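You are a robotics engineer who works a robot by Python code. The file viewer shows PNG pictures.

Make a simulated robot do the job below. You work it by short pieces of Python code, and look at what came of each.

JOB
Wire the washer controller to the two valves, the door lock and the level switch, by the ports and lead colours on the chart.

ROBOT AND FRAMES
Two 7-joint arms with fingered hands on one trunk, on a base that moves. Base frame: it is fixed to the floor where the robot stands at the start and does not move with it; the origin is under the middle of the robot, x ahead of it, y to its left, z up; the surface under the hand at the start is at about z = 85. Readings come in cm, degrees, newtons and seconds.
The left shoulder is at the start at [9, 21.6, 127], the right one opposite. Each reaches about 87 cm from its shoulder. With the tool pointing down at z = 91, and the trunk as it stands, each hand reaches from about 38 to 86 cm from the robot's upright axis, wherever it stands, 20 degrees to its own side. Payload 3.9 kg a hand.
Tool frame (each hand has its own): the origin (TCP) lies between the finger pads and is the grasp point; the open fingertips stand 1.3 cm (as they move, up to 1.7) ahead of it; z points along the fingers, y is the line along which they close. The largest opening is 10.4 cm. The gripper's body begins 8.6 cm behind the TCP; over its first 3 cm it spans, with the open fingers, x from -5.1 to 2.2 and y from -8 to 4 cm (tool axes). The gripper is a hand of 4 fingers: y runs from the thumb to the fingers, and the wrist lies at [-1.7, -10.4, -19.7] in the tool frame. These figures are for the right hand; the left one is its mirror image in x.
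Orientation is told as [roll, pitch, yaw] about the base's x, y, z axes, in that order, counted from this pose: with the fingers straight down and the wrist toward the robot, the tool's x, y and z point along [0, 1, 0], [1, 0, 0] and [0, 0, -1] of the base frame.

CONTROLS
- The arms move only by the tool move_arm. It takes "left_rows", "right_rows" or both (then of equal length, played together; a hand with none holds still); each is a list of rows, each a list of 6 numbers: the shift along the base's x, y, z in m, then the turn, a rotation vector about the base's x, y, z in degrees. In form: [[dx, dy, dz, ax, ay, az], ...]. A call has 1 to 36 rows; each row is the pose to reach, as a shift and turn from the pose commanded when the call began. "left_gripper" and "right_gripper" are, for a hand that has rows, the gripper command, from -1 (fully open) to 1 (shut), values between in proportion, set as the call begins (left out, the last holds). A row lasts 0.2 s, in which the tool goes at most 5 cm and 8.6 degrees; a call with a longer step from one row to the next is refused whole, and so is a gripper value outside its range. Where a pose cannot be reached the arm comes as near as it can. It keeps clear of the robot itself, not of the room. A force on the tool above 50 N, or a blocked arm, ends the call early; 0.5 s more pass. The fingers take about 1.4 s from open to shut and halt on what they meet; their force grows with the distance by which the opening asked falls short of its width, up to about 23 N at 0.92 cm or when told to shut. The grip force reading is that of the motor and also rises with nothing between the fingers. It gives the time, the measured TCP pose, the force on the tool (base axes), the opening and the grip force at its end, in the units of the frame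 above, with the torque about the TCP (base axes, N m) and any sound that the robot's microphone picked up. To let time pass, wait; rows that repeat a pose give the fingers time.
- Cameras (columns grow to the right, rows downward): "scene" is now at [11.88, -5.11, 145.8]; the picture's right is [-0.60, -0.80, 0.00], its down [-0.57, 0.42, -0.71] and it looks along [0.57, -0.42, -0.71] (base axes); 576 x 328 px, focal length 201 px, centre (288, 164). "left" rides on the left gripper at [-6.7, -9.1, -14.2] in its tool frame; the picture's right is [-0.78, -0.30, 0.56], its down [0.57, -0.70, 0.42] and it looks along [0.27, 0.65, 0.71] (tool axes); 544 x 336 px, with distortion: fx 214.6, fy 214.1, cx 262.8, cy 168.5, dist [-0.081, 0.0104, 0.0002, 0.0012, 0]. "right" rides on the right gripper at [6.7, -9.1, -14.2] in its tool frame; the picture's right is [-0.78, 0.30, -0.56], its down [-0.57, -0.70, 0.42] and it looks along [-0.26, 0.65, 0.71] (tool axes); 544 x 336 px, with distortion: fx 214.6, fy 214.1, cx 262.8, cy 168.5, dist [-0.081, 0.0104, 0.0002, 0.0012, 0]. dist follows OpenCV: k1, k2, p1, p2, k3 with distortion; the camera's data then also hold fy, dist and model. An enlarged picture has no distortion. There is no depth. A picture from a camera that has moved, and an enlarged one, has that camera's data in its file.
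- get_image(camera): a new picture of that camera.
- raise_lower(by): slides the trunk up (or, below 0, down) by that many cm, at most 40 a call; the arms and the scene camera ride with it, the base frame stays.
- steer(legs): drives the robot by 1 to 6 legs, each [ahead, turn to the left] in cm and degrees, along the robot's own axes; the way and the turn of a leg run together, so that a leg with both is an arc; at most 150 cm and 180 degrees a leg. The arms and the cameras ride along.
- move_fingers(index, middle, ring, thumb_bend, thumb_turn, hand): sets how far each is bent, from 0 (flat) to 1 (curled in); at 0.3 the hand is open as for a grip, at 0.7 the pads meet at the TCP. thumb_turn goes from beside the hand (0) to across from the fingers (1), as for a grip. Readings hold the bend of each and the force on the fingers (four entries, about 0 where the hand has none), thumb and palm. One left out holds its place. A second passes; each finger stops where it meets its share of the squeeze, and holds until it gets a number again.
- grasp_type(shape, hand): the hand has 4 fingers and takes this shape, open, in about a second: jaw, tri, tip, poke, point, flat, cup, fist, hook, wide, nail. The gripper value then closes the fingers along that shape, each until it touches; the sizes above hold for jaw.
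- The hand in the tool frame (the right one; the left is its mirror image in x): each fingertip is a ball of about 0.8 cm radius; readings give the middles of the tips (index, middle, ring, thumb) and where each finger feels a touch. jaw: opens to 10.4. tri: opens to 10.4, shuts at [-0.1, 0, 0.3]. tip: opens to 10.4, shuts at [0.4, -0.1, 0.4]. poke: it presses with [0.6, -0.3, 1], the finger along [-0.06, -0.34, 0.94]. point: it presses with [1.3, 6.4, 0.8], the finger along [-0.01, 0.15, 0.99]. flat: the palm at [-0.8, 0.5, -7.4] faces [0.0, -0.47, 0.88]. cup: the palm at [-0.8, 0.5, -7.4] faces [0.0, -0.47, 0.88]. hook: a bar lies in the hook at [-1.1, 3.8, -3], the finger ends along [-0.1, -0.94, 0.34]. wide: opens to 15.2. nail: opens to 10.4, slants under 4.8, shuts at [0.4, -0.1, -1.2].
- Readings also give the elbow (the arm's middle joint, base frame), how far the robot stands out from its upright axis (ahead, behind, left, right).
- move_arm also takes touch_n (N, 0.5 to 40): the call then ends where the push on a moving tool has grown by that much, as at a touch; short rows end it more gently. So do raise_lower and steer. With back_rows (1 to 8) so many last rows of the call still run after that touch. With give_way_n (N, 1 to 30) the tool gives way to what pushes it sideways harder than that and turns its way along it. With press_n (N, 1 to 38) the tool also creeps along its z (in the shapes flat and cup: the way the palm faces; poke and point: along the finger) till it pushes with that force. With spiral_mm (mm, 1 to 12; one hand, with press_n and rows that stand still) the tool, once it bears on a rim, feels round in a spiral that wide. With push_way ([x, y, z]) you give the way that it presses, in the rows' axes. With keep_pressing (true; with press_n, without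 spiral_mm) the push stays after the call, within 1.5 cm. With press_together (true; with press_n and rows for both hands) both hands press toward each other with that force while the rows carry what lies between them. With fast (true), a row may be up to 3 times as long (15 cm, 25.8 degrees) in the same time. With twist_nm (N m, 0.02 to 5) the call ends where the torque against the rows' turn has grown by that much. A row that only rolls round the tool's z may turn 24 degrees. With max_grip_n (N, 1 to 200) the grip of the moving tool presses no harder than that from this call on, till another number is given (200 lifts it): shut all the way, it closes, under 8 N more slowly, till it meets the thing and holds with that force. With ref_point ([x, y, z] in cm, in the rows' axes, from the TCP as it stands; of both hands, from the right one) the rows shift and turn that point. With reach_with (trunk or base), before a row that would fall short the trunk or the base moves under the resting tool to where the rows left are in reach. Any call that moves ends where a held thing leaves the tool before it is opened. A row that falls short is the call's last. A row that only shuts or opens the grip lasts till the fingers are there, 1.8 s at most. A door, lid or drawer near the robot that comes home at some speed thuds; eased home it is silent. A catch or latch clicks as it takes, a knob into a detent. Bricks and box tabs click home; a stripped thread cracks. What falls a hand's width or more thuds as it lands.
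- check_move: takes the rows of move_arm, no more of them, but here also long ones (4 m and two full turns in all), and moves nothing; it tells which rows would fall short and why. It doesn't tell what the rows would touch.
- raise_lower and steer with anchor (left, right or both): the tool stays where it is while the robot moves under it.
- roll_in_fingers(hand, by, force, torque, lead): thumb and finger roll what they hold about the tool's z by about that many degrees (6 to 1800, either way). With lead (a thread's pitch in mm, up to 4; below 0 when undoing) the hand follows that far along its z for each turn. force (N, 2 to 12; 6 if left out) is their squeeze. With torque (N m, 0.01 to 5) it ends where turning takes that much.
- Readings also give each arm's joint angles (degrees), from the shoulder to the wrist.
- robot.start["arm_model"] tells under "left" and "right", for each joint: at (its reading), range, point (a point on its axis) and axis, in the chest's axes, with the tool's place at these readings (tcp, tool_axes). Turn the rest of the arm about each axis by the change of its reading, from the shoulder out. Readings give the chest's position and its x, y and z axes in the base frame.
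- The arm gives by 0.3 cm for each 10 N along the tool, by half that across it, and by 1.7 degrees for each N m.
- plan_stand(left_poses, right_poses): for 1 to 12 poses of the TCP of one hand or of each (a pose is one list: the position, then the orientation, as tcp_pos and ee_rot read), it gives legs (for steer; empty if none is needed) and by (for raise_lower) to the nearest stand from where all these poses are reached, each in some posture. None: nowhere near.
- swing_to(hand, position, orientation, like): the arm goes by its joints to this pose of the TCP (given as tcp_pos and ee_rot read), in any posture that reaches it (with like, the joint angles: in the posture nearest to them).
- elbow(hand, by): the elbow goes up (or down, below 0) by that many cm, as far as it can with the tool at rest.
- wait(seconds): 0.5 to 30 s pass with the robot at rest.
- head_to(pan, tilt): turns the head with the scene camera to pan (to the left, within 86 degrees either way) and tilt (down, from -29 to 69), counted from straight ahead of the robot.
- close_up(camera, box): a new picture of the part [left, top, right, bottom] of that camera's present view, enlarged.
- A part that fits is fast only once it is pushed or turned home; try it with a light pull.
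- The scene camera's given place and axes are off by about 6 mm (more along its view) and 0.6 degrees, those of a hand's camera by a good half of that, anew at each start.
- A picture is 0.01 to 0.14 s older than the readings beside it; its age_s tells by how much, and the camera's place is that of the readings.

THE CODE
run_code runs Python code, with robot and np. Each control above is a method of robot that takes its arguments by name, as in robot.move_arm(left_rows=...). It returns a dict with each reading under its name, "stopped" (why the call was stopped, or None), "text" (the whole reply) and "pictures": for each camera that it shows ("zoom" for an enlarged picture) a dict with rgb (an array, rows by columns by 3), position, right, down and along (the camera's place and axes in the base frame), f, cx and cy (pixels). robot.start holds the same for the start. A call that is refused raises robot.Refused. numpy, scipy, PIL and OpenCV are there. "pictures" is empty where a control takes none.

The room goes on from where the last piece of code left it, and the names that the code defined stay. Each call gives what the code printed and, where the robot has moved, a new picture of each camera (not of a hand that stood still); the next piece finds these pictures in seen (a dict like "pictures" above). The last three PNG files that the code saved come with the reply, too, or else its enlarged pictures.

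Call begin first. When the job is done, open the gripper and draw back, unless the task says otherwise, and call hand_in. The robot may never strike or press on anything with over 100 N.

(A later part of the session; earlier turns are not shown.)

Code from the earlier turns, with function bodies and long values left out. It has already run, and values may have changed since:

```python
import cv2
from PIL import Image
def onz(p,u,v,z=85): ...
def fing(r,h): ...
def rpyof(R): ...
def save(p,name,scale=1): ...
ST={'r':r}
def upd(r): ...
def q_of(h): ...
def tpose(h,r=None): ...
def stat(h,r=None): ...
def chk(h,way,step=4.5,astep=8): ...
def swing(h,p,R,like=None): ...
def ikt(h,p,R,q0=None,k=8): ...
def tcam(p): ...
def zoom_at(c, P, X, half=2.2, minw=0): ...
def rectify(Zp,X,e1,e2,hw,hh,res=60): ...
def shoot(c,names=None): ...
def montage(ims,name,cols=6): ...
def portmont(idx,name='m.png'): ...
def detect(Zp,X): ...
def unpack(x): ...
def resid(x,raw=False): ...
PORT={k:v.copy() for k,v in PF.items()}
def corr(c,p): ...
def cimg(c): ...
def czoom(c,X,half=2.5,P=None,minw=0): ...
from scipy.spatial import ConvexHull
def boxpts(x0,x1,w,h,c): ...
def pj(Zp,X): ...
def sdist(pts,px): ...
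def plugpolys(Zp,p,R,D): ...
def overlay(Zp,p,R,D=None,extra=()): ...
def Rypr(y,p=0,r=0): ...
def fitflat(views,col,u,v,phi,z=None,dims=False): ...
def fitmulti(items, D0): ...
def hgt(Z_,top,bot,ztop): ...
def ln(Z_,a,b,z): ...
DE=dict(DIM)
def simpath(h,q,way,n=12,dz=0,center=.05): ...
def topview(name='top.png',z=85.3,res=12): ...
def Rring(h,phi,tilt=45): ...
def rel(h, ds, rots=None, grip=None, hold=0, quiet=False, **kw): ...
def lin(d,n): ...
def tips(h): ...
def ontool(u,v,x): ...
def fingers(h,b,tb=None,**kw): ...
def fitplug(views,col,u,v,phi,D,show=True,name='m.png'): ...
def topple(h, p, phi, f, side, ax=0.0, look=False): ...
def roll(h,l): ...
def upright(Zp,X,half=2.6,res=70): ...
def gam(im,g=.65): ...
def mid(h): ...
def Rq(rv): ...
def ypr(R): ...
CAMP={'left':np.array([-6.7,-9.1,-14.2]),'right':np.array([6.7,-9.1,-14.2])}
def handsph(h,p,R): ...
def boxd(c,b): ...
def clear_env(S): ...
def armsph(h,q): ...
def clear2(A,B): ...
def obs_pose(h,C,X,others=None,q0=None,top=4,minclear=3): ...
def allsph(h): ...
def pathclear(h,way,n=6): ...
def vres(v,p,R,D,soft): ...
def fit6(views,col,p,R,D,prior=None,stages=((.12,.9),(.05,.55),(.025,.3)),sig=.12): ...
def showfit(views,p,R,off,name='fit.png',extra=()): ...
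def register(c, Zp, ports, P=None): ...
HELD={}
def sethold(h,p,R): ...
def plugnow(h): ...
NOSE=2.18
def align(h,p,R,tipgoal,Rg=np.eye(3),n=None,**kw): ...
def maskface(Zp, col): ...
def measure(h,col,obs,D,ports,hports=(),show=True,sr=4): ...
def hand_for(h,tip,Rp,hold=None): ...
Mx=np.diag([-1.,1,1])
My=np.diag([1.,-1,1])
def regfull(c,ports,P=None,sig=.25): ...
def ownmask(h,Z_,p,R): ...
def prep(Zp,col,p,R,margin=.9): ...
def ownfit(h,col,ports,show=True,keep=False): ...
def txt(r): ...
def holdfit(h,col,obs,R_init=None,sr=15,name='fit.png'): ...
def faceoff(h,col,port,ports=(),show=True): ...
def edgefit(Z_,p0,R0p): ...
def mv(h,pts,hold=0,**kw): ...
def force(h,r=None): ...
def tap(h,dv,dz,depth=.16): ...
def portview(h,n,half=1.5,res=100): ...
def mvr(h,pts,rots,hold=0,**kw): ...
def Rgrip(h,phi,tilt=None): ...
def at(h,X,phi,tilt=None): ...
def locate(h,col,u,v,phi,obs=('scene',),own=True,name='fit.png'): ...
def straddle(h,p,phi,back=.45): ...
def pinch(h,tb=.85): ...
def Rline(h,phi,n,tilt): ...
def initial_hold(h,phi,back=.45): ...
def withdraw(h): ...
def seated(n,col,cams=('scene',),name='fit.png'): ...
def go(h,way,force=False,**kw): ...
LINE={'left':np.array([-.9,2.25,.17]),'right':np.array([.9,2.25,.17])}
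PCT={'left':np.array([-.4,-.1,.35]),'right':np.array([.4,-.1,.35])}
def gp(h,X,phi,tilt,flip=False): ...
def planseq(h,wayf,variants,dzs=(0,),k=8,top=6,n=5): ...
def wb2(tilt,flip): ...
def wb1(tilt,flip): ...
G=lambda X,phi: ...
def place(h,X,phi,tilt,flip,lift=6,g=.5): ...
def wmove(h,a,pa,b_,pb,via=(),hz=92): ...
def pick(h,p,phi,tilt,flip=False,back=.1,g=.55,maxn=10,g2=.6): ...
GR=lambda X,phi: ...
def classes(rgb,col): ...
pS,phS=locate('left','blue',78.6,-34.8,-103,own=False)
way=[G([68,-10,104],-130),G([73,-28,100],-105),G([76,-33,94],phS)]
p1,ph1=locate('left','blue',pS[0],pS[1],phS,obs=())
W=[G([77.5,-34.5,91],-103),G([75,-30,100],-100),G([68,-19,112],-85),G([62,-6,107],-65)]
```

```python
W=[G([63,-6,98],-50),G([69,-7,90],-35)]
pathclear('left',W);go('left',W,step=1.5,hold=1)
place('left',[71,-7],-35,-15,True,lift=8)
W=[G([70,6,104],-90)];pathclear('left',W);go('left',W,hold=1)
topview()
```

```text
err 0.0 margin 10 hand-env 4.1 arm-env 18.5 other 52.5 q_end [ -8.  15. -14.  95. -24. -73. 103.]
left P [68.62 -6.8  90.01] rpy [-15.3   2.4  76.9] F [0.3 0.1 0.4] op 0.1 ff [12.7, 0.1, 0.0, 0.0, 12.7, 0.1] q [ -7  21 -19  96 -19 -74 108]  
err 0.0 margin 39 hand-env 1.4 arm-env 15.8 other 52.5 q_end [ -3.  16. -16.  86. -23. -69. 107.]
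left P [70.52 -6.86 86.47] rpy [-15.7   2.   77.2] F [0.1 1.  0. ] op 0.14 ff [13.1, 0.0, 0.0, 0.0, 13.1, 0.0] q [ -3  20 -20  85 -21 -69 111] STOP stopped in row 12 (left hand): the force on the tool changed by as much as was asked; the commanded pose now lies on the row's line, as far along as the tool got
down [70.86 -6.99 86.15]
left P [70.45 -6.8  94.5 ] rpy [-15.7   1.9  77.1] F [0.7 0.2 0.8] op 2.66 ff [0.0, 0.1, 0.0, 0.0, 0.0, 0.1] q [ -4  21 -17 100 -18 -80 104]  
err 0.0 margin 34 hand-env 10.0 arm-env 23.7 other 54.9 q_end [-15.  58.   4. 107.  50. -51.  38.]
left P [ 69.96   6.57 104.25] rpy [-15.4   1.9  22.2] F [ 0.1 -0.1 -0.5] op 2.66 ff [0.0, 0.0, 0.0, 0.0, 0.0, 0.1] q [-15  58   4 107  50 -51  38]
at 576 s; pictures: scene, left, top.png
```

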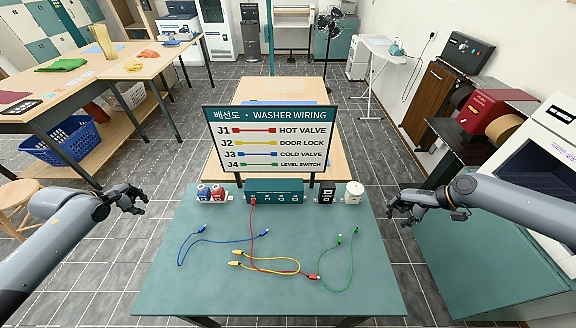

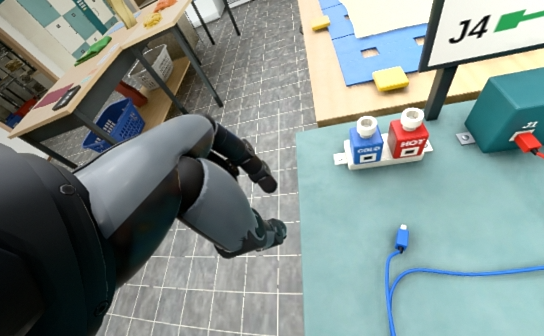

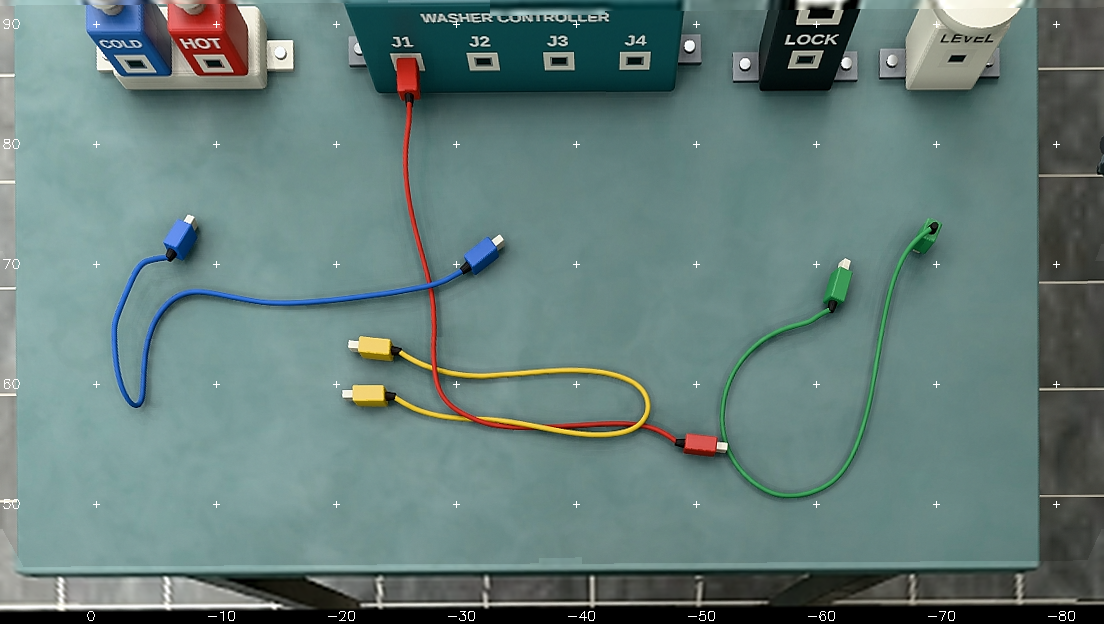

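```python
HNOM={'left':HELD['left']};HNOM['right']=(Mx@HNOM['left'][0],Mx@HNOM['left'][1]@My);print(HNOM['left'])
upd(robot.move_arm(left_rows=[[0,0,.04*(i+1),0,0,0] for i in range(3)],right_rows=[[0,0,.04*(i+1),0,0,0] for i in range(3)]))
r=upd(robot.raise_lower(by=-15));print(r['chest position']);stat('left');stat('right')
RO={'left':90,'right':-90}
def rollway(h,n,hold=None,phi0=0):
    s=1 if h=='left' else -1;X=PORT[n];H_=hold
    return [hand_for(h,X+[-7,-s*2,6],Rypr(phi0*.3,0,s*25),H_),hand_for(h,X+[-6,-s*2,5],Rypr(0,0,s*60),H_),hand_for(h,X+[-4.5,-s*2,3.5],Rypr(0,0,s*90),H_),hand_for(h,X+[-1.5,-s*2.3,1.2],Rypr(0,0,s*90),H_)]
def wins(h,a,phi,n):
    def f(tilt): return [gp(h,[*a,92],phi,tilt),gp(h,[*a,86],phi,tilt),gp(h,[*a,94],phi,tilt)]+rollway(h,n,HNOM[h],phi)+[hand_for(h,PORT[n]+[1,0,0],Rypr(0,0,RO[h]),HNOM[h])]
    return f
p,R=gp('left',[0,0,0],0,46);print('cam',p+R@CAMP['left'])
o=planseq('left',wins('left',(71.5,-7),-28,'cold'),[(46,)],k=16)
```

```text
(array([-0.35, -0.44,  0.61]), array([[ 0.63,  0.39,  0.67],
       [ 0.19, -0.92,  0.35],
       [ 0.75, -0.09, -0.66]]))
[7.02, -45.94, 125.2]
left P [ 69.9    6.66 101.4 ] rpy [-15.4   1.9  22.3] F [-0.2 -0.3  0.2] op 2.66 ff [0.0, 0.1, 0.0, 0.0, 0.0, 0.0] q [-17  67  18 115  61 -63  41]  
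right P [ 66.35 -76.29 101.39] rpy [15.5  1.9 38.1] F [0.6 1.  0.2] op 2.62 ff [0.0, 0.2, 0.0, 0.0, 0.0, 0.0] q [ 12 106 -23 115 131 -45 -27]  
cam [-16.52   7.02   3.18]
20 (46,) 0 [ 31  87 -74  84   5  60   6] [ 39  64 -77  99   2 -58 -42]
20 (46,) 0 [   0   44   14   92  110  -83 -119] [ 12  40 -35  96  -9 -60 -76]
15 (46,) 0 [ 11  78 -42  79 -15  62  18] [  61   67 -104  100    6  -55  -26]
at 580 s; pictures: scene, right, left
```

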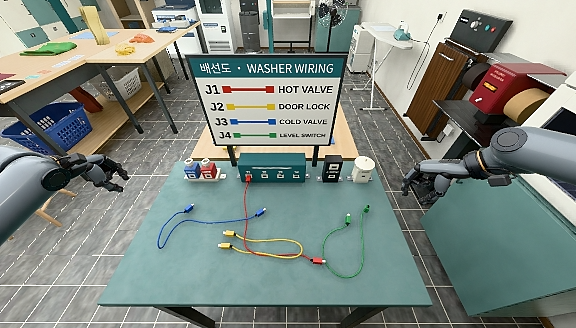

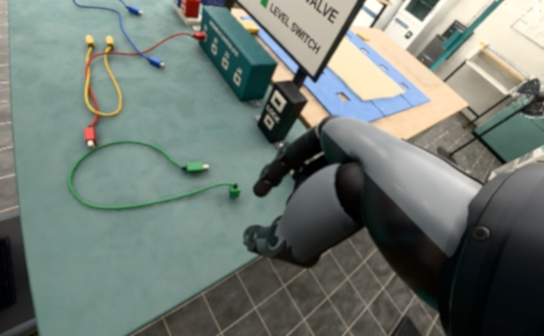

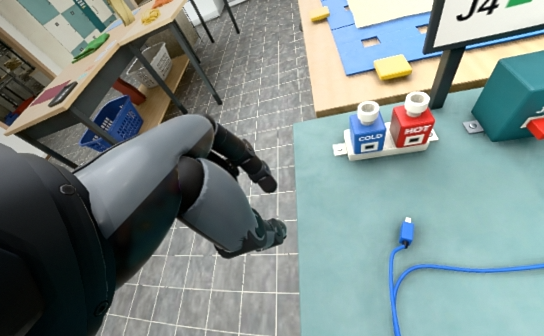

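```python
W=[gp('left',[70,0,98],-20,25),gp('left',[69.5,-4.5,92],-28,46)]
pathclear('left',W);go('left',W,hold=1)
chk('left',wins('left',(71.5,-7),-28,'cold')(46))
p1,ph1=locate('left','blue',71.5,-7,-28)
```

```text
err 0.0 margin 29 hand-env 5.1 arm-env 14.1 other 59.0 q_end [  -2.   46.   16.   91.  113.  -85. -121.]
left P [69.62 -4.64 92.29] rpy [  43.7  -18.  -105.4] F [ 0.5  0.2 -0.2] op 2.66 ff [0.1, 0.1, 0.1, 0.0, 0.0, 0.0] q [  -3   46   16   92  113  -85 -122]  
every row is in reach
left fingertips at the last pose, as now bent (base frame): [[77.5, -28.8, 86.8], [73.7, -31.6, 90.2], [73.7, -33.3, 91.4], [77.5, -27.9, 91.0]]
plug [71.48 -7.47 85.93] -22.4 cost 322
at 584 s; pictures: scene, left, fit.png
```

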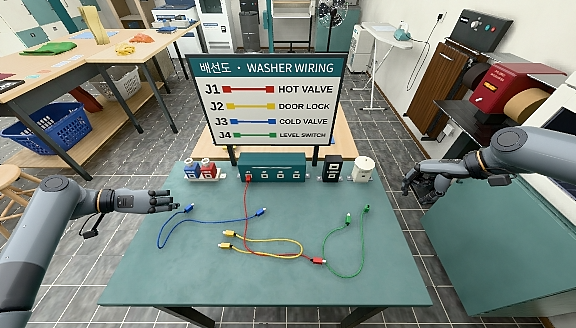

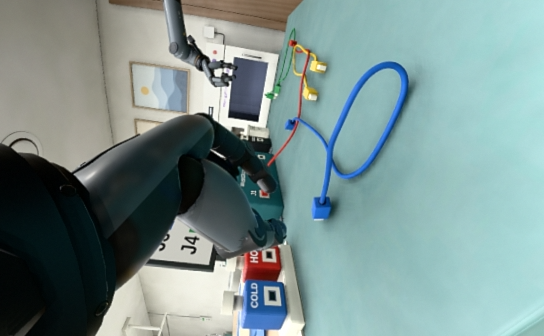

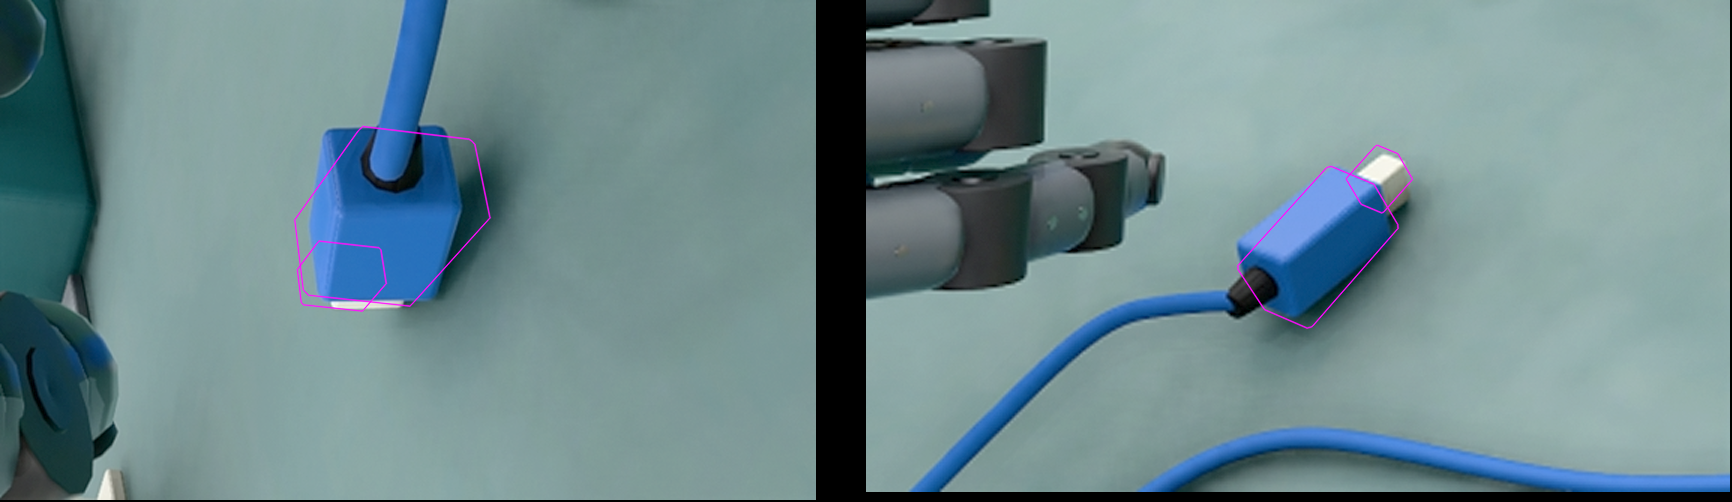

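```python
def locate6(h,col,p,R,obs=('scene',),own=True,name='fit.png',sig=.15):
    vs=([czoom(h,p,3)] if own else [])+[czoom(c,p,3.5,minw=44) for c in obs]
    for Z_ in vs: Z_['wu']=.5
    p,R,c,off=fit6(vs,col,p,R,DE,stages=((.2,1.1),(.1,.8),(.05,.55),(.025,.3)),sig=sig)
    low=(boxpts(-1.3,1.3,DE['W'],DE['H'],.06)@R.T+p)[:,2].min()
    showfit(vs,p,R,off,name);print('plug',p,'ypr',ypr(R),'cost %.0f'%c,'off',off.round(2).tolist(),'lowest %.2f'%low);return p,R,off
p1,R1,off=locate6('left','blue',np.array([71.5,-7.4,86.2]),Rypr(-24,15,0))
```

```text
plug [71.34 -7.37 86.19] ypr [-22.23  15.34  -0.4 ] cost 83 off [[-0.07, 0.13, -0.04], [0.07, -0.13, 0.04]] lowest 85.09
at 584 s; pictures: fit.png
```

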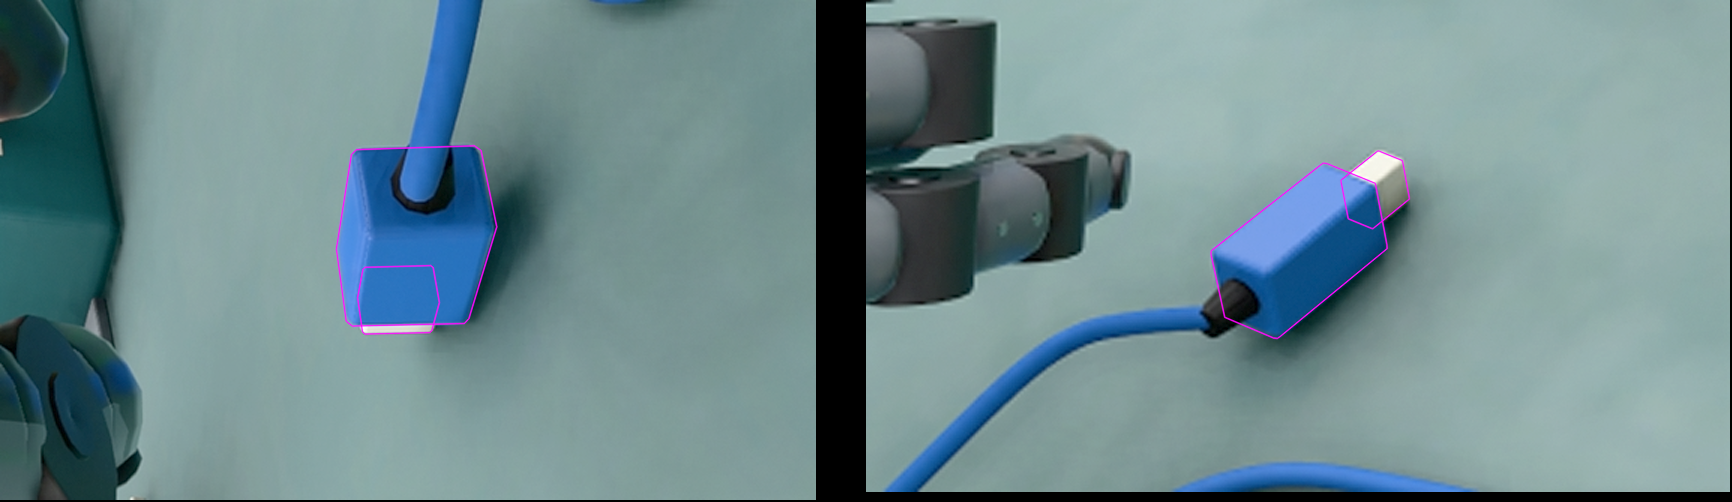

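```python
def grip_fine(h,p,R,tilt=46,back=.4,g=.5):
    Rh=R@Rline(h,0,LINE[h],tilt);X=p-R[:,0]*back
    print('cam z',(X+Rh@(CAMP[h]-PCT[h]))[2])
    rel(h,[[0,0,0]]*3,grip=g,quiet=True)
    Xh=X+[0,0,2.8];go(h,[(Xh-Rh@PCT[h],Rh)],step=2,astep=5,hold=1,quiet=True)
    d=Xh-mid(h);print('err',d)
    r=rel(h,lin([d[0]*.6,d[1]*.6,-2.3+d[2]*.5],7),hold=1,touch_n=2.5,quiet=True)
    if r['stopped'] and tips(h)[[0,3],2].min()>86.3: raise RuntimeError('touched early')
    r=rel(h,lin([0,0,-(.5+X[2]-85.9+.5)],16),touch_n=1.5,quiet=True)
    z=tips(h)[[0,3],2]
    if z.min()>86.2:
        r=rel(h,lin([0,0,-.6],10),touch_n=1.8,quiet=True);z=tips(h)[[0,3],2]
    up=max(.05,X[2]-86.1);rel(h,[[0,0,up]],hold=1,quiet=True);print('tips z',z,'up',up,'mid',mid(h),'want',X)
    r=rel(h,[[0,0,0]]*8,grip=1,max_grip_n=200);fing(r,h)
    t=tips(h);n=t[3]-t[0];n/=np.linalg.norm(n)
    if h=='right': n=-n
    if n@R[:,1]<0: print('flipped?')
    a=R[:,0]-n*(R[:,0]@n);a/=np.linalg.norm(a);Rp=np.column_stack([a,n,np.cross(a,n)]);sethold(h,mid(h)+a*back-Rp[:,2]*.15,Rp)
    return r
grip_fine('left',p1+off[0]*.5,R1,tilt=53)
rel('left',lin([0,0,5],5),hold=1);fing(ST['r'],'left')
```

```text
cam z 91.76943194341655
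err [ 0.14 -0.11  0.03]
left P [71.03 -7.03 86.96] rpy [ 34.6 -16.9 -96.8] F [0.  0.  2.6] op 2.49 ff [0.0, 0.1, 0.0, 0.0, 2.0, 0.0] q [  -1   44    8   92  104  -76 -114] STOP stopped in row 9 (left hand): the force on the tool changed by as much as was asked; the commanded pose now lies on the row's line, as far along as the tool got
tips z [86.69 86.1 ] up 0.17729431791863703 mid [70.92 -7.13 86.33] want [70.95 -7.16 86.28]
left P [71.17 -7.11 86.92] rpy [ 34.5 -17.1 -96.7] F [ 0.1 -0.1 -0.1] op 0.67 ff [22.4, 0.0, 0.0, 0.0, 22.3, 0.0] q [  -1   44    8   92  104  -76 -114]  
  bend [0.7, 1.0, 1.0, 0.66, 1.0] tips [[-0.69, 0.78, 0.4], [1.09, -0.19, -5.76], [3.01, -0.56, -6.39], [0.25, -1.24, 0.21]] ff [22.4, 0.0, 0.0, 0.0, 22.3, 0.0]
left P [70.99 -7.18 92.06] rpy [ 34.4 -17.  -96.7] F [-0.2  0.4 -0.5] op 0.68 ff [24.1, 0.0, 0.0, 0.0, 24.1, 0.1] q [  -2   46   12   98  106  -78 -107]  
  bend [0.7, 1.0, 1.0, 0.66, 1.0] tips [[-0.69, 0.78, 0.4], [1.09, -0.19, -5.76], [3.01, -0.56, -6.39], [0.0, -1.16, 0.14]] ff [24.1, 0.0, 0.0, 0.0, 24.1, 0.1]
at 595 s; pictures: scene, left
```

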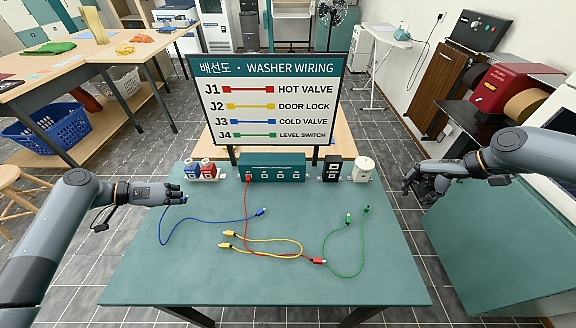

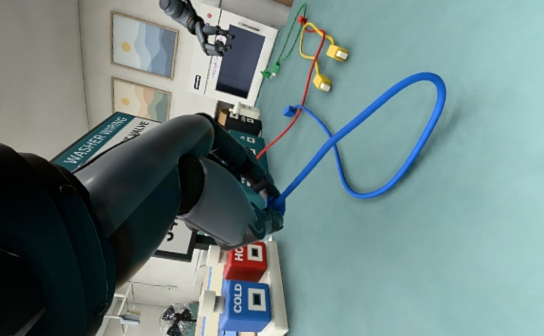

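```python
W=[hand_for('left',[70,-12,94],Rypr(-55,0,-10))];pathclear('left',W);go('left',W,step=2,astep=5,hold=2)
pp,RR,off=holdfit('left','blue',['scene']);pp,RR,off=holdfit('left','blue',['scene'])
def rolledparts(h,n):
    p,R=hand_for(h,PORT[n]+[.88,0,0],Rypr(0,0,RO[h]));s=1 if h=='left' else -1
    for k,c in dict(idxPIP=(-1.1,3.1,-3.3),idxMCP=(-1.1,3.2,-8.4),ringPIP=(3.3,1.3,-3.3),ringMCP=(3.3,2.84,-8.24),cam=CAMP['left']).items(): print(' ',k,(p+R@(np.array(c)*[s,1,1])-PORT[n]).round(2),end='')
    print()
rolledparts('left','cold')
```

```text
err 0.0 margin 6 hand-env 5.1 arm-env 11.3 other 58.6 q_end [  15.   46.    6.   71.  126. -109. -127.]
left P [68.6  -9.69 94.61] rpy [  47.5  -32.1 -132.3] F [-0.2  0.3 -0.2] op 0.73 ff [23.1, 0.0, 0.0, 0.0, 23.0, 0.0] q [  15   47    4   70  127 -109 -128]  
plug [ 68.47 -10.2   93.84] ypr [-52.3    4.1   -3.04] cost 355 off [[-0.48, -0.01, -0.13], [0.28, -0.07, 0.14]] pinch in plug frame [-0.08 -0.32  0.63] [-0.12  1.72  0.29]
plug [ 68.29 -10.27  93.88] ypr [-52.95  -0.19   5.34] cost 525 off [[-0.73, -0.08, -0.23], [0.39, -0.12, 0.22]] pinch in plug frame [0.13 0.2  0.7 ] [0.03 2.17 0.06]
  idxPIP [-3.97 -3.91 -0.85]  idxMCP [-7.97 -6.79  0.45]  ringPIP [-1.64 -5.34  3.05]  ringMCP [-5.29 -9.    3.18]  cam [-17.82   0.67   8.43]
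at 597 s; pictures: scene, left, fit.png
```

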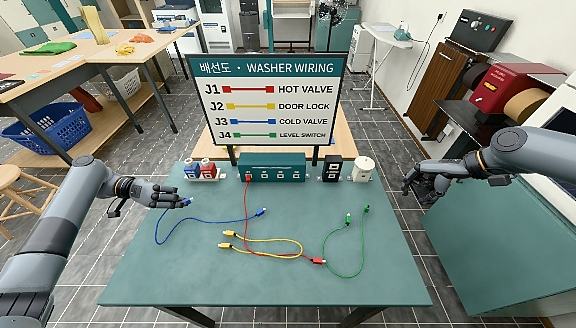

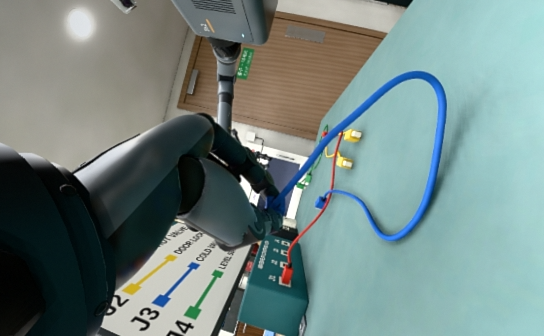

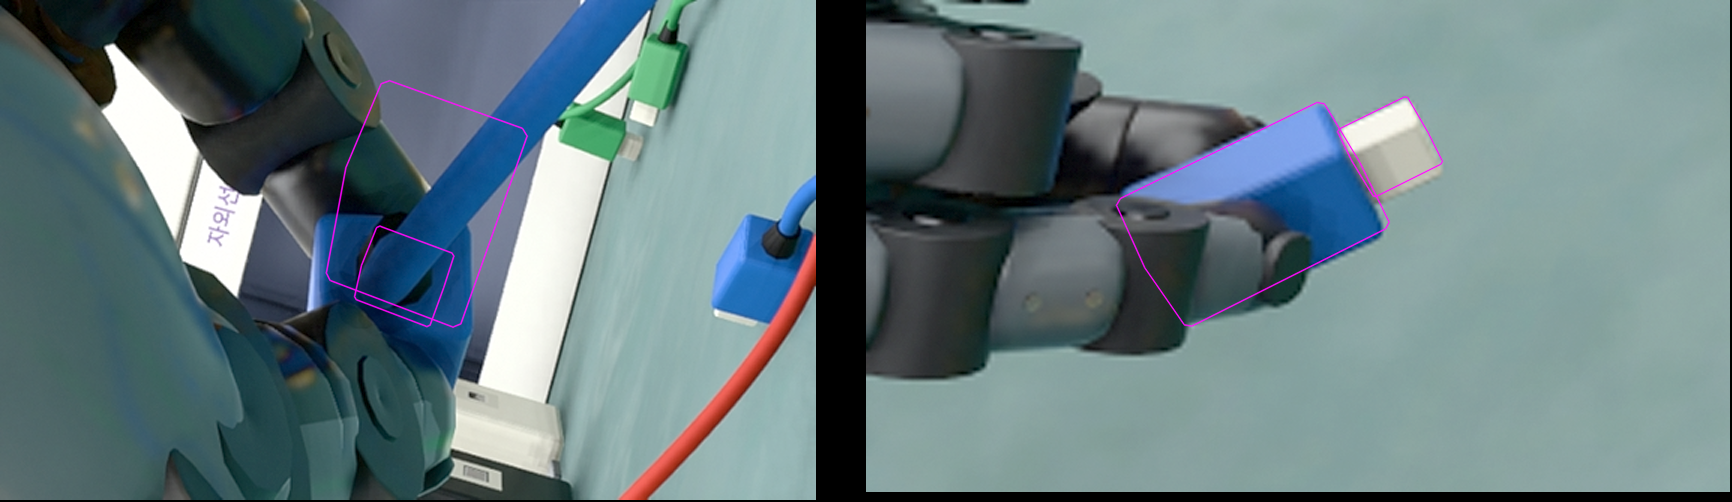

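```python
import inspect
names='tpose stat fing tips mid rel lin go chk swing ikt simpath pathclear planseq wmove wins gp G GR Rline Rring Rypr ypr Rof pick place grip_fine locate locate6 holdfit initial_hold sethold plugnow hand_for rollway rolledparts align ownfit faceoff regfull mv tap force portview withdraw seated topview cimg czoom save montage gam upright overlay tri onz txt upd obs_pose'.split()
initial_hold('left',-55)
p0,R0p=plugnow('left');print(p0,ypr(R0p),mid('left'))
vs=[czoom('left',p0,3.0),czoom('scene',p0,3.5,minw=44)]
showfit(vs,p0,R0p,np.zeros((2,3)))
save(cimg('scene'),'s.png',2);save(cimg('left'),'l.png',2)
```

```text
[ 68.77 -10.09  93.94] [-50.32   1.04 -12.56] [68.52 -9.72 94.14]
at 597 s; pictures: fit.png, s.png, l.png
```

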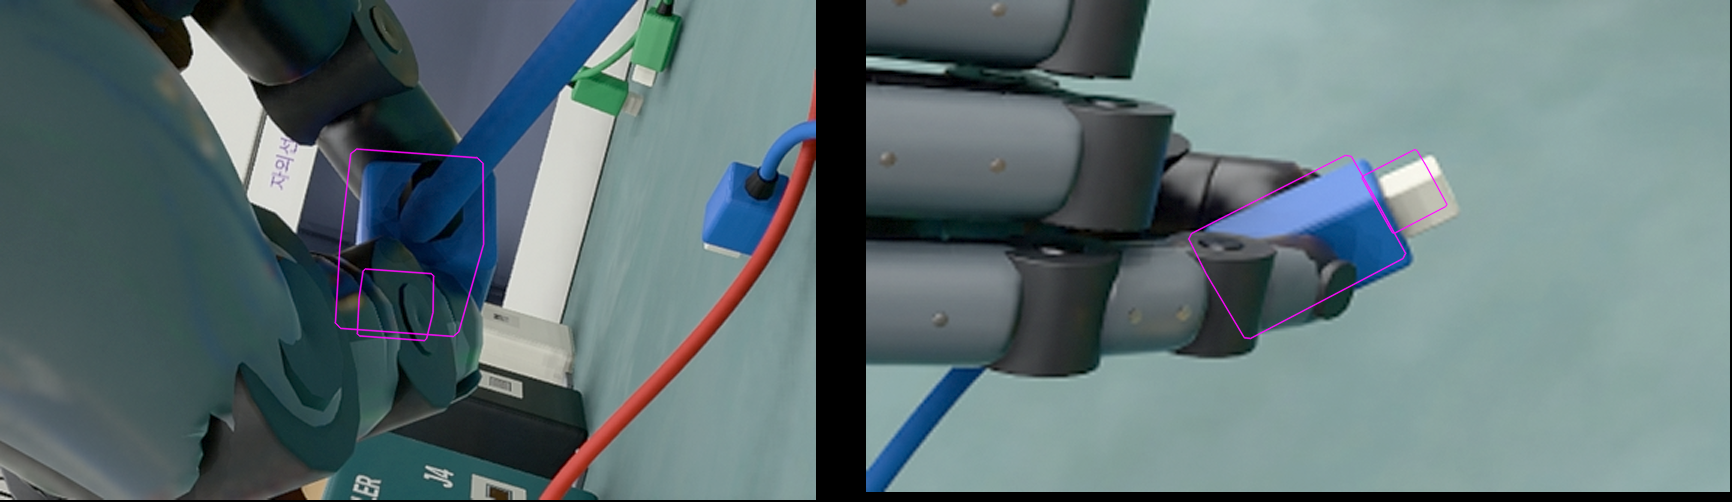

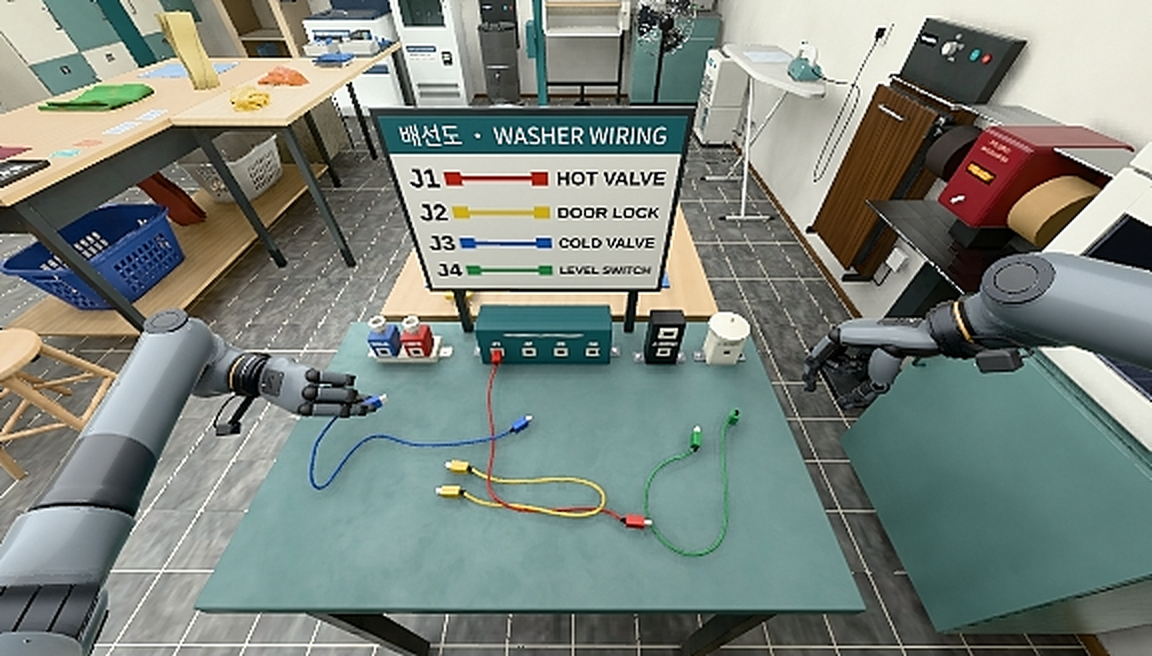

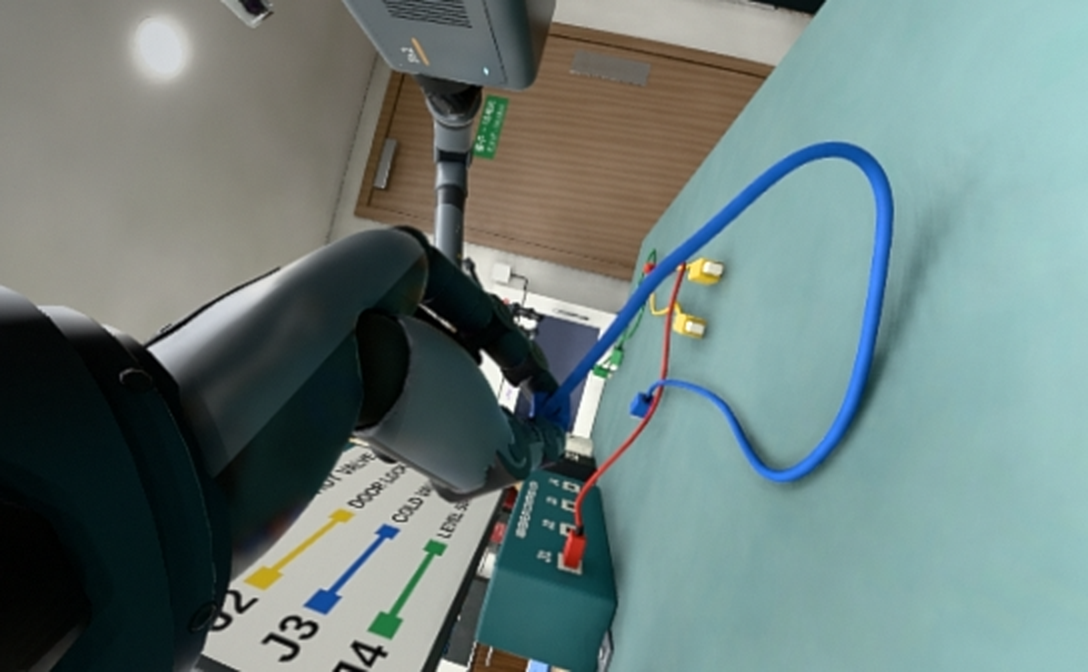

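```python
def cablemask(Z_,p,R,col):
    # mask colour pixels of the cable: parts of the colour class that are thin / outside the plug's dilated outline
    body,_,_=classes(Z_['rgb'],col);P_=plugpolys(Z_,p,R,DE)[0];M=np.zeros(body.shape,'uint8')
    cv2.fillConvexPoly(M,P_[ConvexHull(P_).vertices].astype('int32'),1)
    k=np.linalg.norm(pj(Z_,p+R[:,2]*.5)-pj(Z_,p-R[:,2]*.5));k=max(k,np.linalg.norm(pj(Z_,p+R[:,1]*.5)-pj(Z_,p-R[:,1]*.5)))
    Md=cv2.dilate(M,cv2.getStructuringElement(cv2.MORPH_ELLIPSE,(int(k*1.0)|1,)*2))>0
    out=(body&~Md).astype('uint8');n,lab,st,ce=cv2.connectedComponentsWithStats(out)
    ig=np.zeros(body.shape,'uint8');boot=pj(Z_,p-R[:,0]*1.8)
    for i in range(1,n):
        if st[i,4]<k*k*.15: continue
        yy,xx=np.nonzero(lab==i);d=np.hypot(xx-boot[0],yy-boot[1]);j=d<d.min()+k*.25
        if d.min()>k*2.2: continue
        cv2.line(ig,tuple(boot.astype(int).tolist()),(int(xx[j].mean()),int(yy[j].mean())),1,int(k*.85));ig[lab==i]=1
    return cv2.dilate(ig,np.ones((5,5)))>0
_ownmask=ownmask
CURCOL={'left':'blue','right':None}
def ownmask(h,Z_,p,R):
    Z_=_ownmask(h,Z_,p,R)
    if CURCOL[h]: Z_['ignore']=Z_['ignore']|cablemask(Z_,p,R,CURCOL[h])
    return Z_
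h='left'
initial_hold(h,-55);p0,R0p=plugnow(h);sethold(h,p0+R0p[:,0]*.15-[0,0,.1],R0p)
p,R,off=holdfit(h,'blue',['scene'],sr=6)
p0,R0p=plugnow(h);Z_=ownmask(h,czoom(h,p0,2.6),p0,R0p);im=np.array(Z_['rgb']).astype(float);im[Z_['ignore']]*=.5;Image.fromarray(gam(im)).save('m.png')
```

```text
plug [ 68.81 -10.17  93.78] ypr [-55.18   1.7  -15.66] cost 109 off [[-0.04, 0.04, -0.06], [0.08, -0.02, 0.04]] pinch in plug frame [-0.41 -1.11  0.35] [-0.58  0.95  0.45]
at 597 s; pictures: fit.png, m.png
```

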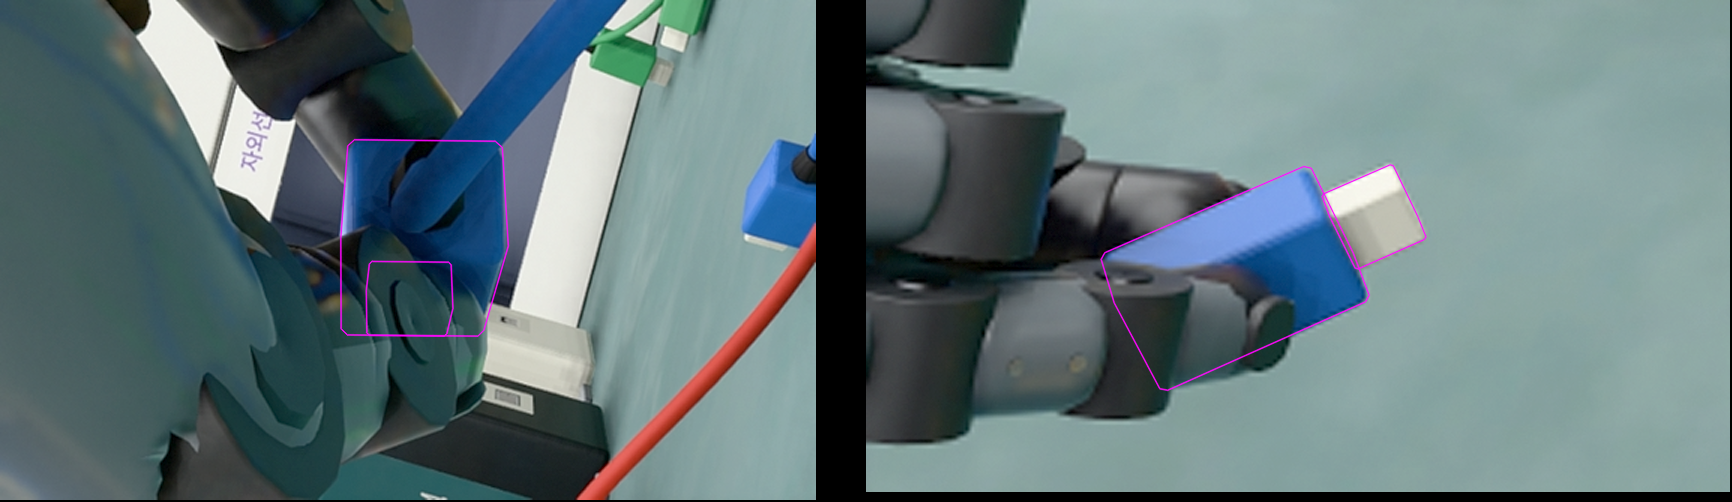

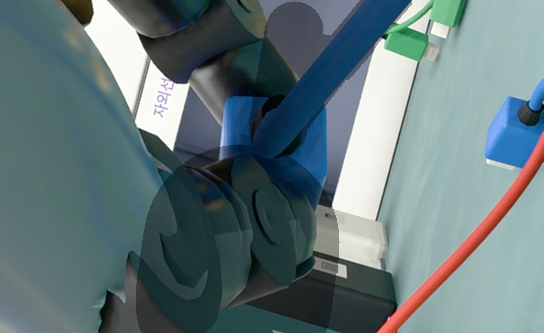

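```python
print(HELD['left'],HNOM['left'])
rolledparts('left','cold')
W=rollway('left','cold',phi0=-55)
o=pathclear('left',W);chk('left',W)
for p,R in W: print(p,rpyof(R).round())
```

```text
(array([-0.35, -0.3 ,  0.9 ]), array([[ 0.55,  0.34,  0.76],
       [ 0.17, -0.94,  0.29],
       [ 0.82, -0.03, -0.58]])) (array([-0.35, -0.44,  0.61]), array([[ 0.63,  0.39,  0.67],
       [ 0.19, -0.92,  0.35],
       [ 0.75, -0.09, -0.66]]))
  idxPIP [-4.55 -2.85 -3.32]  idxMCP [-8.69 -5.83 -3.26]  ringPIP [-2.43 -5.67 -0.13]  ringMCP [-6.2  -8.98 -1.43]  cam [-18.65  -1.31   6.58]
err 0.0 margin 15 hand-env -0.2 arm-env 10.6 other 49.6 q_end [  6.  42. -35. 104. -15. -60. -80.]
every row is in reach
left fingertips at the last pose, as now bent (base frame): [[74.2, -30.1, 89.2], [68.8, -33.3, 90.9], [68.8, -35.1, 91.9], [74.1, -30.0, 91.4]]
[74.09 -6.9  95.89] [ 57.   8. -96.]
[75.12 -8.01 94.47] [ 65.  42. -77.]
[76.62 -8.06 92.52] [ 85.  70. -60.]
[79.62 -8.36 90.22] [ 85.  70. -60.]
at 597 s; pictures: scene
```

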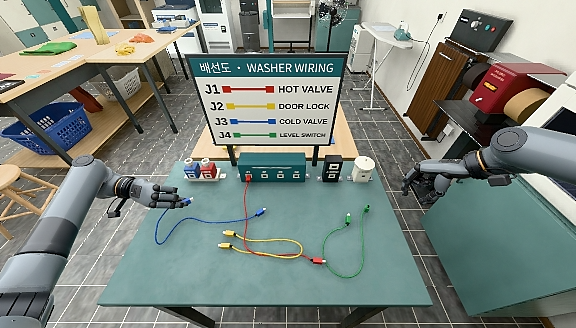

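```python
Hs=HELD['left'];HELD['left']=HNOM['left'];rolledparts('left','cold');HELD['left']=Hs;rolledparts('left','cold')
Z_=czoom('scene',PORT['cold']+[0,-3,-1],9);Image.fromarray(gam(Z_['rgb'])).resize((1100,int(1100*Z_['rgb'].shape[0]/Z_['rgb'].shape[1]))).save('v.png')
print(ST['r']['left_bend'],ST['r']['left_fingertips'])
```

```text
idxPIP [-4.02 -3.31 -3.17]  idxMCP [-7.82 -6.69 -2.78]  ringPIP [-1.58 -5.61  0.2 ]  ringMCP [-4.99 -9.39 -0.75]  cam [-18.09  -2.42   6.85]
  idxPIP [-4.55 -2.85 -3.32]  idxMCP [-8.69 -5.83 -3.26]  ringPIP [-2.43 -5.67 -0.13]  ringMCP [-6.2  -8.98 -1.43]  cam [-18.65  -1.31   6.58]
[0.7, 1.0, 1.0, 0.65, 1.0] [[-0.69, 0.78, 0.4], [1.09, -0.19, -5.76], [3.01, -0.56, -6.39], [0.0, -1.16, 0.14]]
at 597 s; pictures: v.png
```

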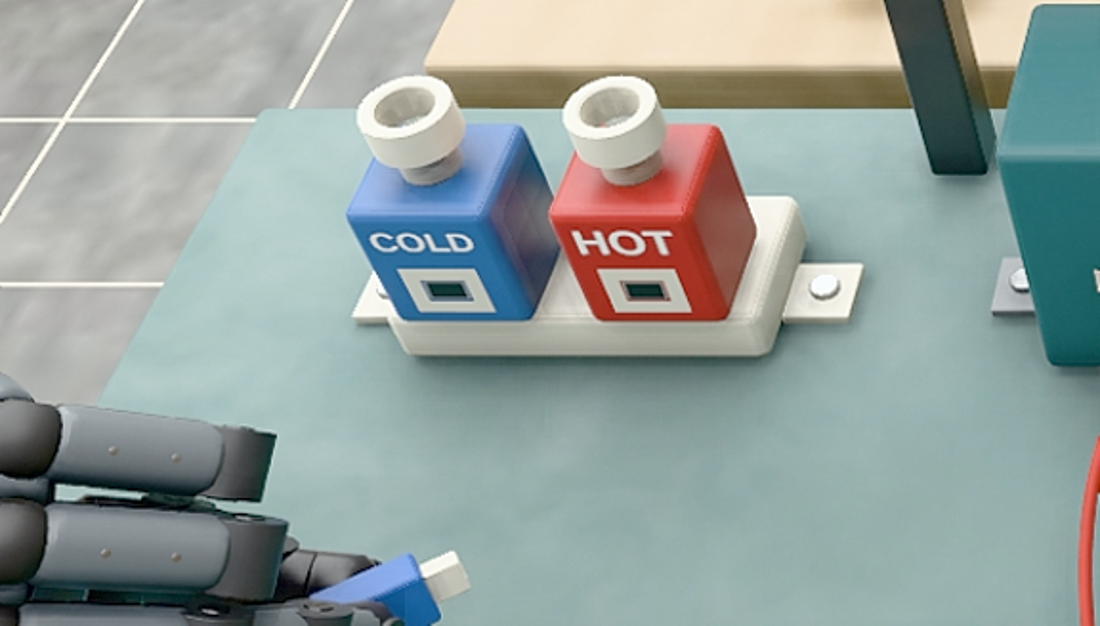

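```python
def rollway(h,n,hold=None,phi0=0,ro=86,pi=2.5):
    s=1 if h=='left' else -1;X=PORT[n];H_=hold
    return [hand_for(h,X+[-7,-s*2,6],Rypr(phi0*.3,0,s*25),H_),hand_for(h,X+[-6,-s*2,5],Rypr(0,0,s*60),H_),hand_for(h,X+[-4.5,-s*2,3.5],Rypr(0,pi,s*ro),H_),hand_for(h,X+[-1.5,-s*1.7,1.2],Rypr(0,pi,s*ro),H_)]
W=rollway('left','cold',phi0=-55)
go('left',W[:3],step=2.5,astep=6,hold=1)
p,R,e=ownfit('left','blue',['cold','hot'])
```

```text
left P [76.82 -8.06 92.61] rpy [ 74.4  67.4 -69.1] F [-0.1  0.5  0. ] op 0.74 ff [23.2, 0.0, 0.0, 0.0, 23.1, 0.1] q [  0  42 -28 114  -8 -64 -86]  
  reg left [0. 0. 0.] []
  moved in hand [-0.01 -0.18 -0.04] [ 1.61  0.1  -0.74] edge 3.72
  tip-port [-4.31 -2.19  3.38] ypr [-0.6   2.36 87.59]
at 602 s; pictures: scene, left, fit.png
```

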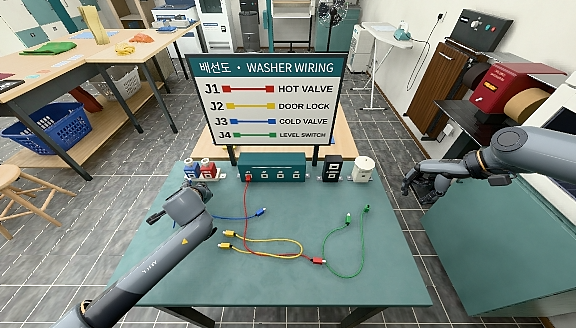

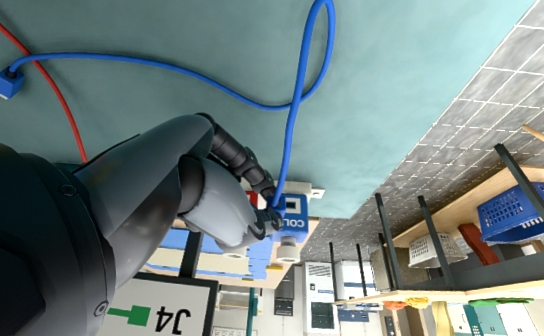

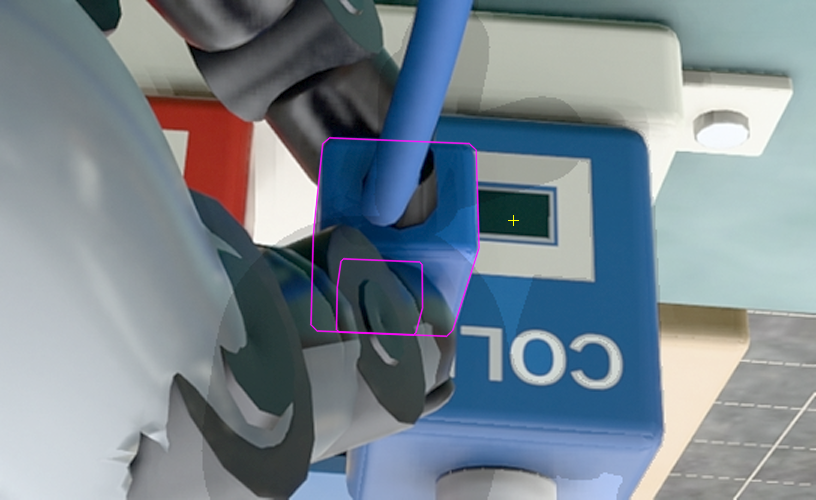

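```python
P=cimg('left')
for u,v in [(50,56),(100,57),(150,65),(200,80),(240,98),(280,107),(310,95),(325,70)]: print(onz(P,u,v,85.3))
```

```text
[ 67.98 -26.59  85.3 ]
[ 68.12 -22.01  85.3 ]
[ 68.76 -18.02  85.3 ]
[ 69.96 -14.22  85.3 ]
[ 71.53 -11.04  85.3 ]
[72.22 -7.56 85.3 ]
[70.77 -5.2  85.3 ]
[68.49 -4.52 85.3 ]
at 602 s; pictures: none, as the robot has not moved
```

```python
h='left';sethold(h,p,R)
Rg=Rypr(0,2.5,86.5)
go(h,[hand_for(h,PORT['cold']+[-1.3,-2.5,1.2],Rg)],step=1.5,astep=3,hold=1)
p,R=plugnow(h);tip=p+R[:,0]*NOSE;d=PORT['cold']+[-.9,-2.5,0]-tip;print(d)
r=rel(h,lin(d,8),touch_n=2,hold=2)
p,R,e=ownfit(h,'blue',['cold'])
```

```text
left P [79.77 -8.5  90.75] rpy [ 72.9  66.4 -70.2] F [-0.1 -0.   0.2] op 0.72 ff [22.4, 0.1, 0.0, 0.0, 22.2, 0.1] q [  5  39 -30 106  -8 -62 -85]  
[ 0.46  0.12 -1.5 ]
left P [80.11 -8.44 88.92] rpy [ 72.9  66.4 -70.2] F [ 0.2  0.6 -0.6] op 0.72 ff [22.7, 0.0, 0.0, 0.0, 22.5, 0.1] q [  6  38 -31 103  -9 -60 -84]  
  reg left [ 0.07 -0.1   0.13] [('cold', [0.08, -0.12, 0.16])]
  moved in hand [-0.    0.24  0.02] [-0.71 -0.03  0.33] edge 3.43
  tip-port [-0.95 -2.41 -0.18] ypr [-0.07  2.53 85.73]
at 605 s; pictures: scene, left, fit.png
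```

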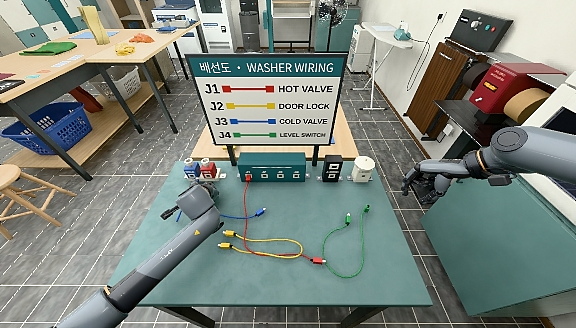

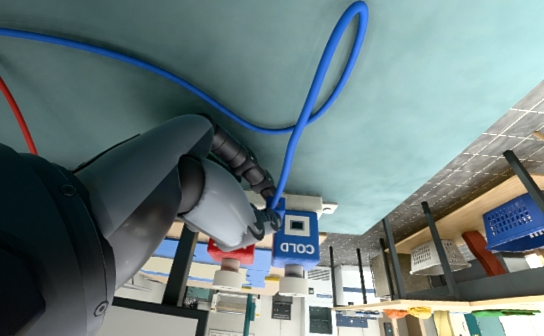

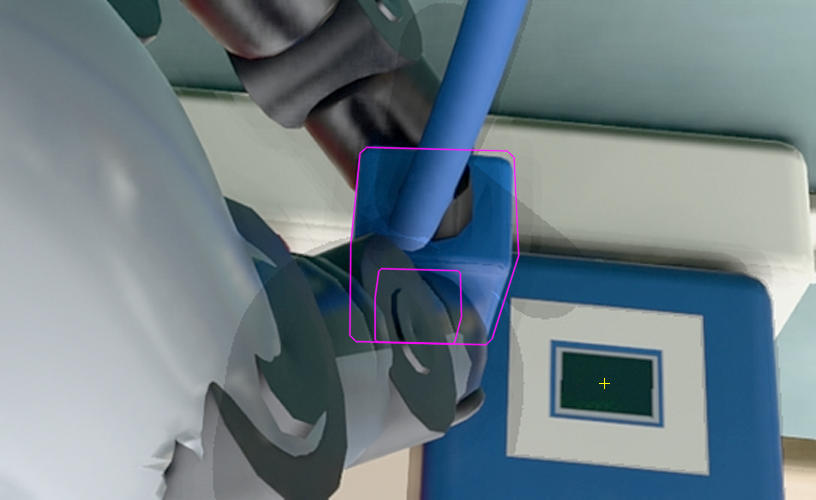

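```python
CURCOL['left']=None
r=rel(h,lin([.3,.6,.15],3),hold=1,quiet=True)
r=rel(h,lin([1.2,0,0],22),touch_n=2)
print(force(h))
e=faceoff(h,'blue','cold')
```

```text
left P [81.17 -7.89 89.09] rpy [ 72.9  66.5 -70.1] F [-0.9  0.3 -1.1] op 0.72 ff [22.7, 0.0, 0.0, 0.0, 22.7, 0.0] q [  7  38 -31 101  -8 -59 -85] STOP stopped in row 18 (left hand): the force on the tool changed by as much as was asked; the commanded pose now lies on the row's line, as far along as the tool got
[-0.91  0.25 -1.1 ]
  reg left [0. 0. 0.] []
  moved in hand [-0.04  0.28 -0.06] [-0.87 -0.03  0.4 ] edge 3.32
  tip-port [ 0.   -1.71 -0.22] ypr [ 0.09  2.56 85.67]
  on the face [ 0.   -1.71 -0.22]
at 610 s; pictures: scene, left, fit.png
```

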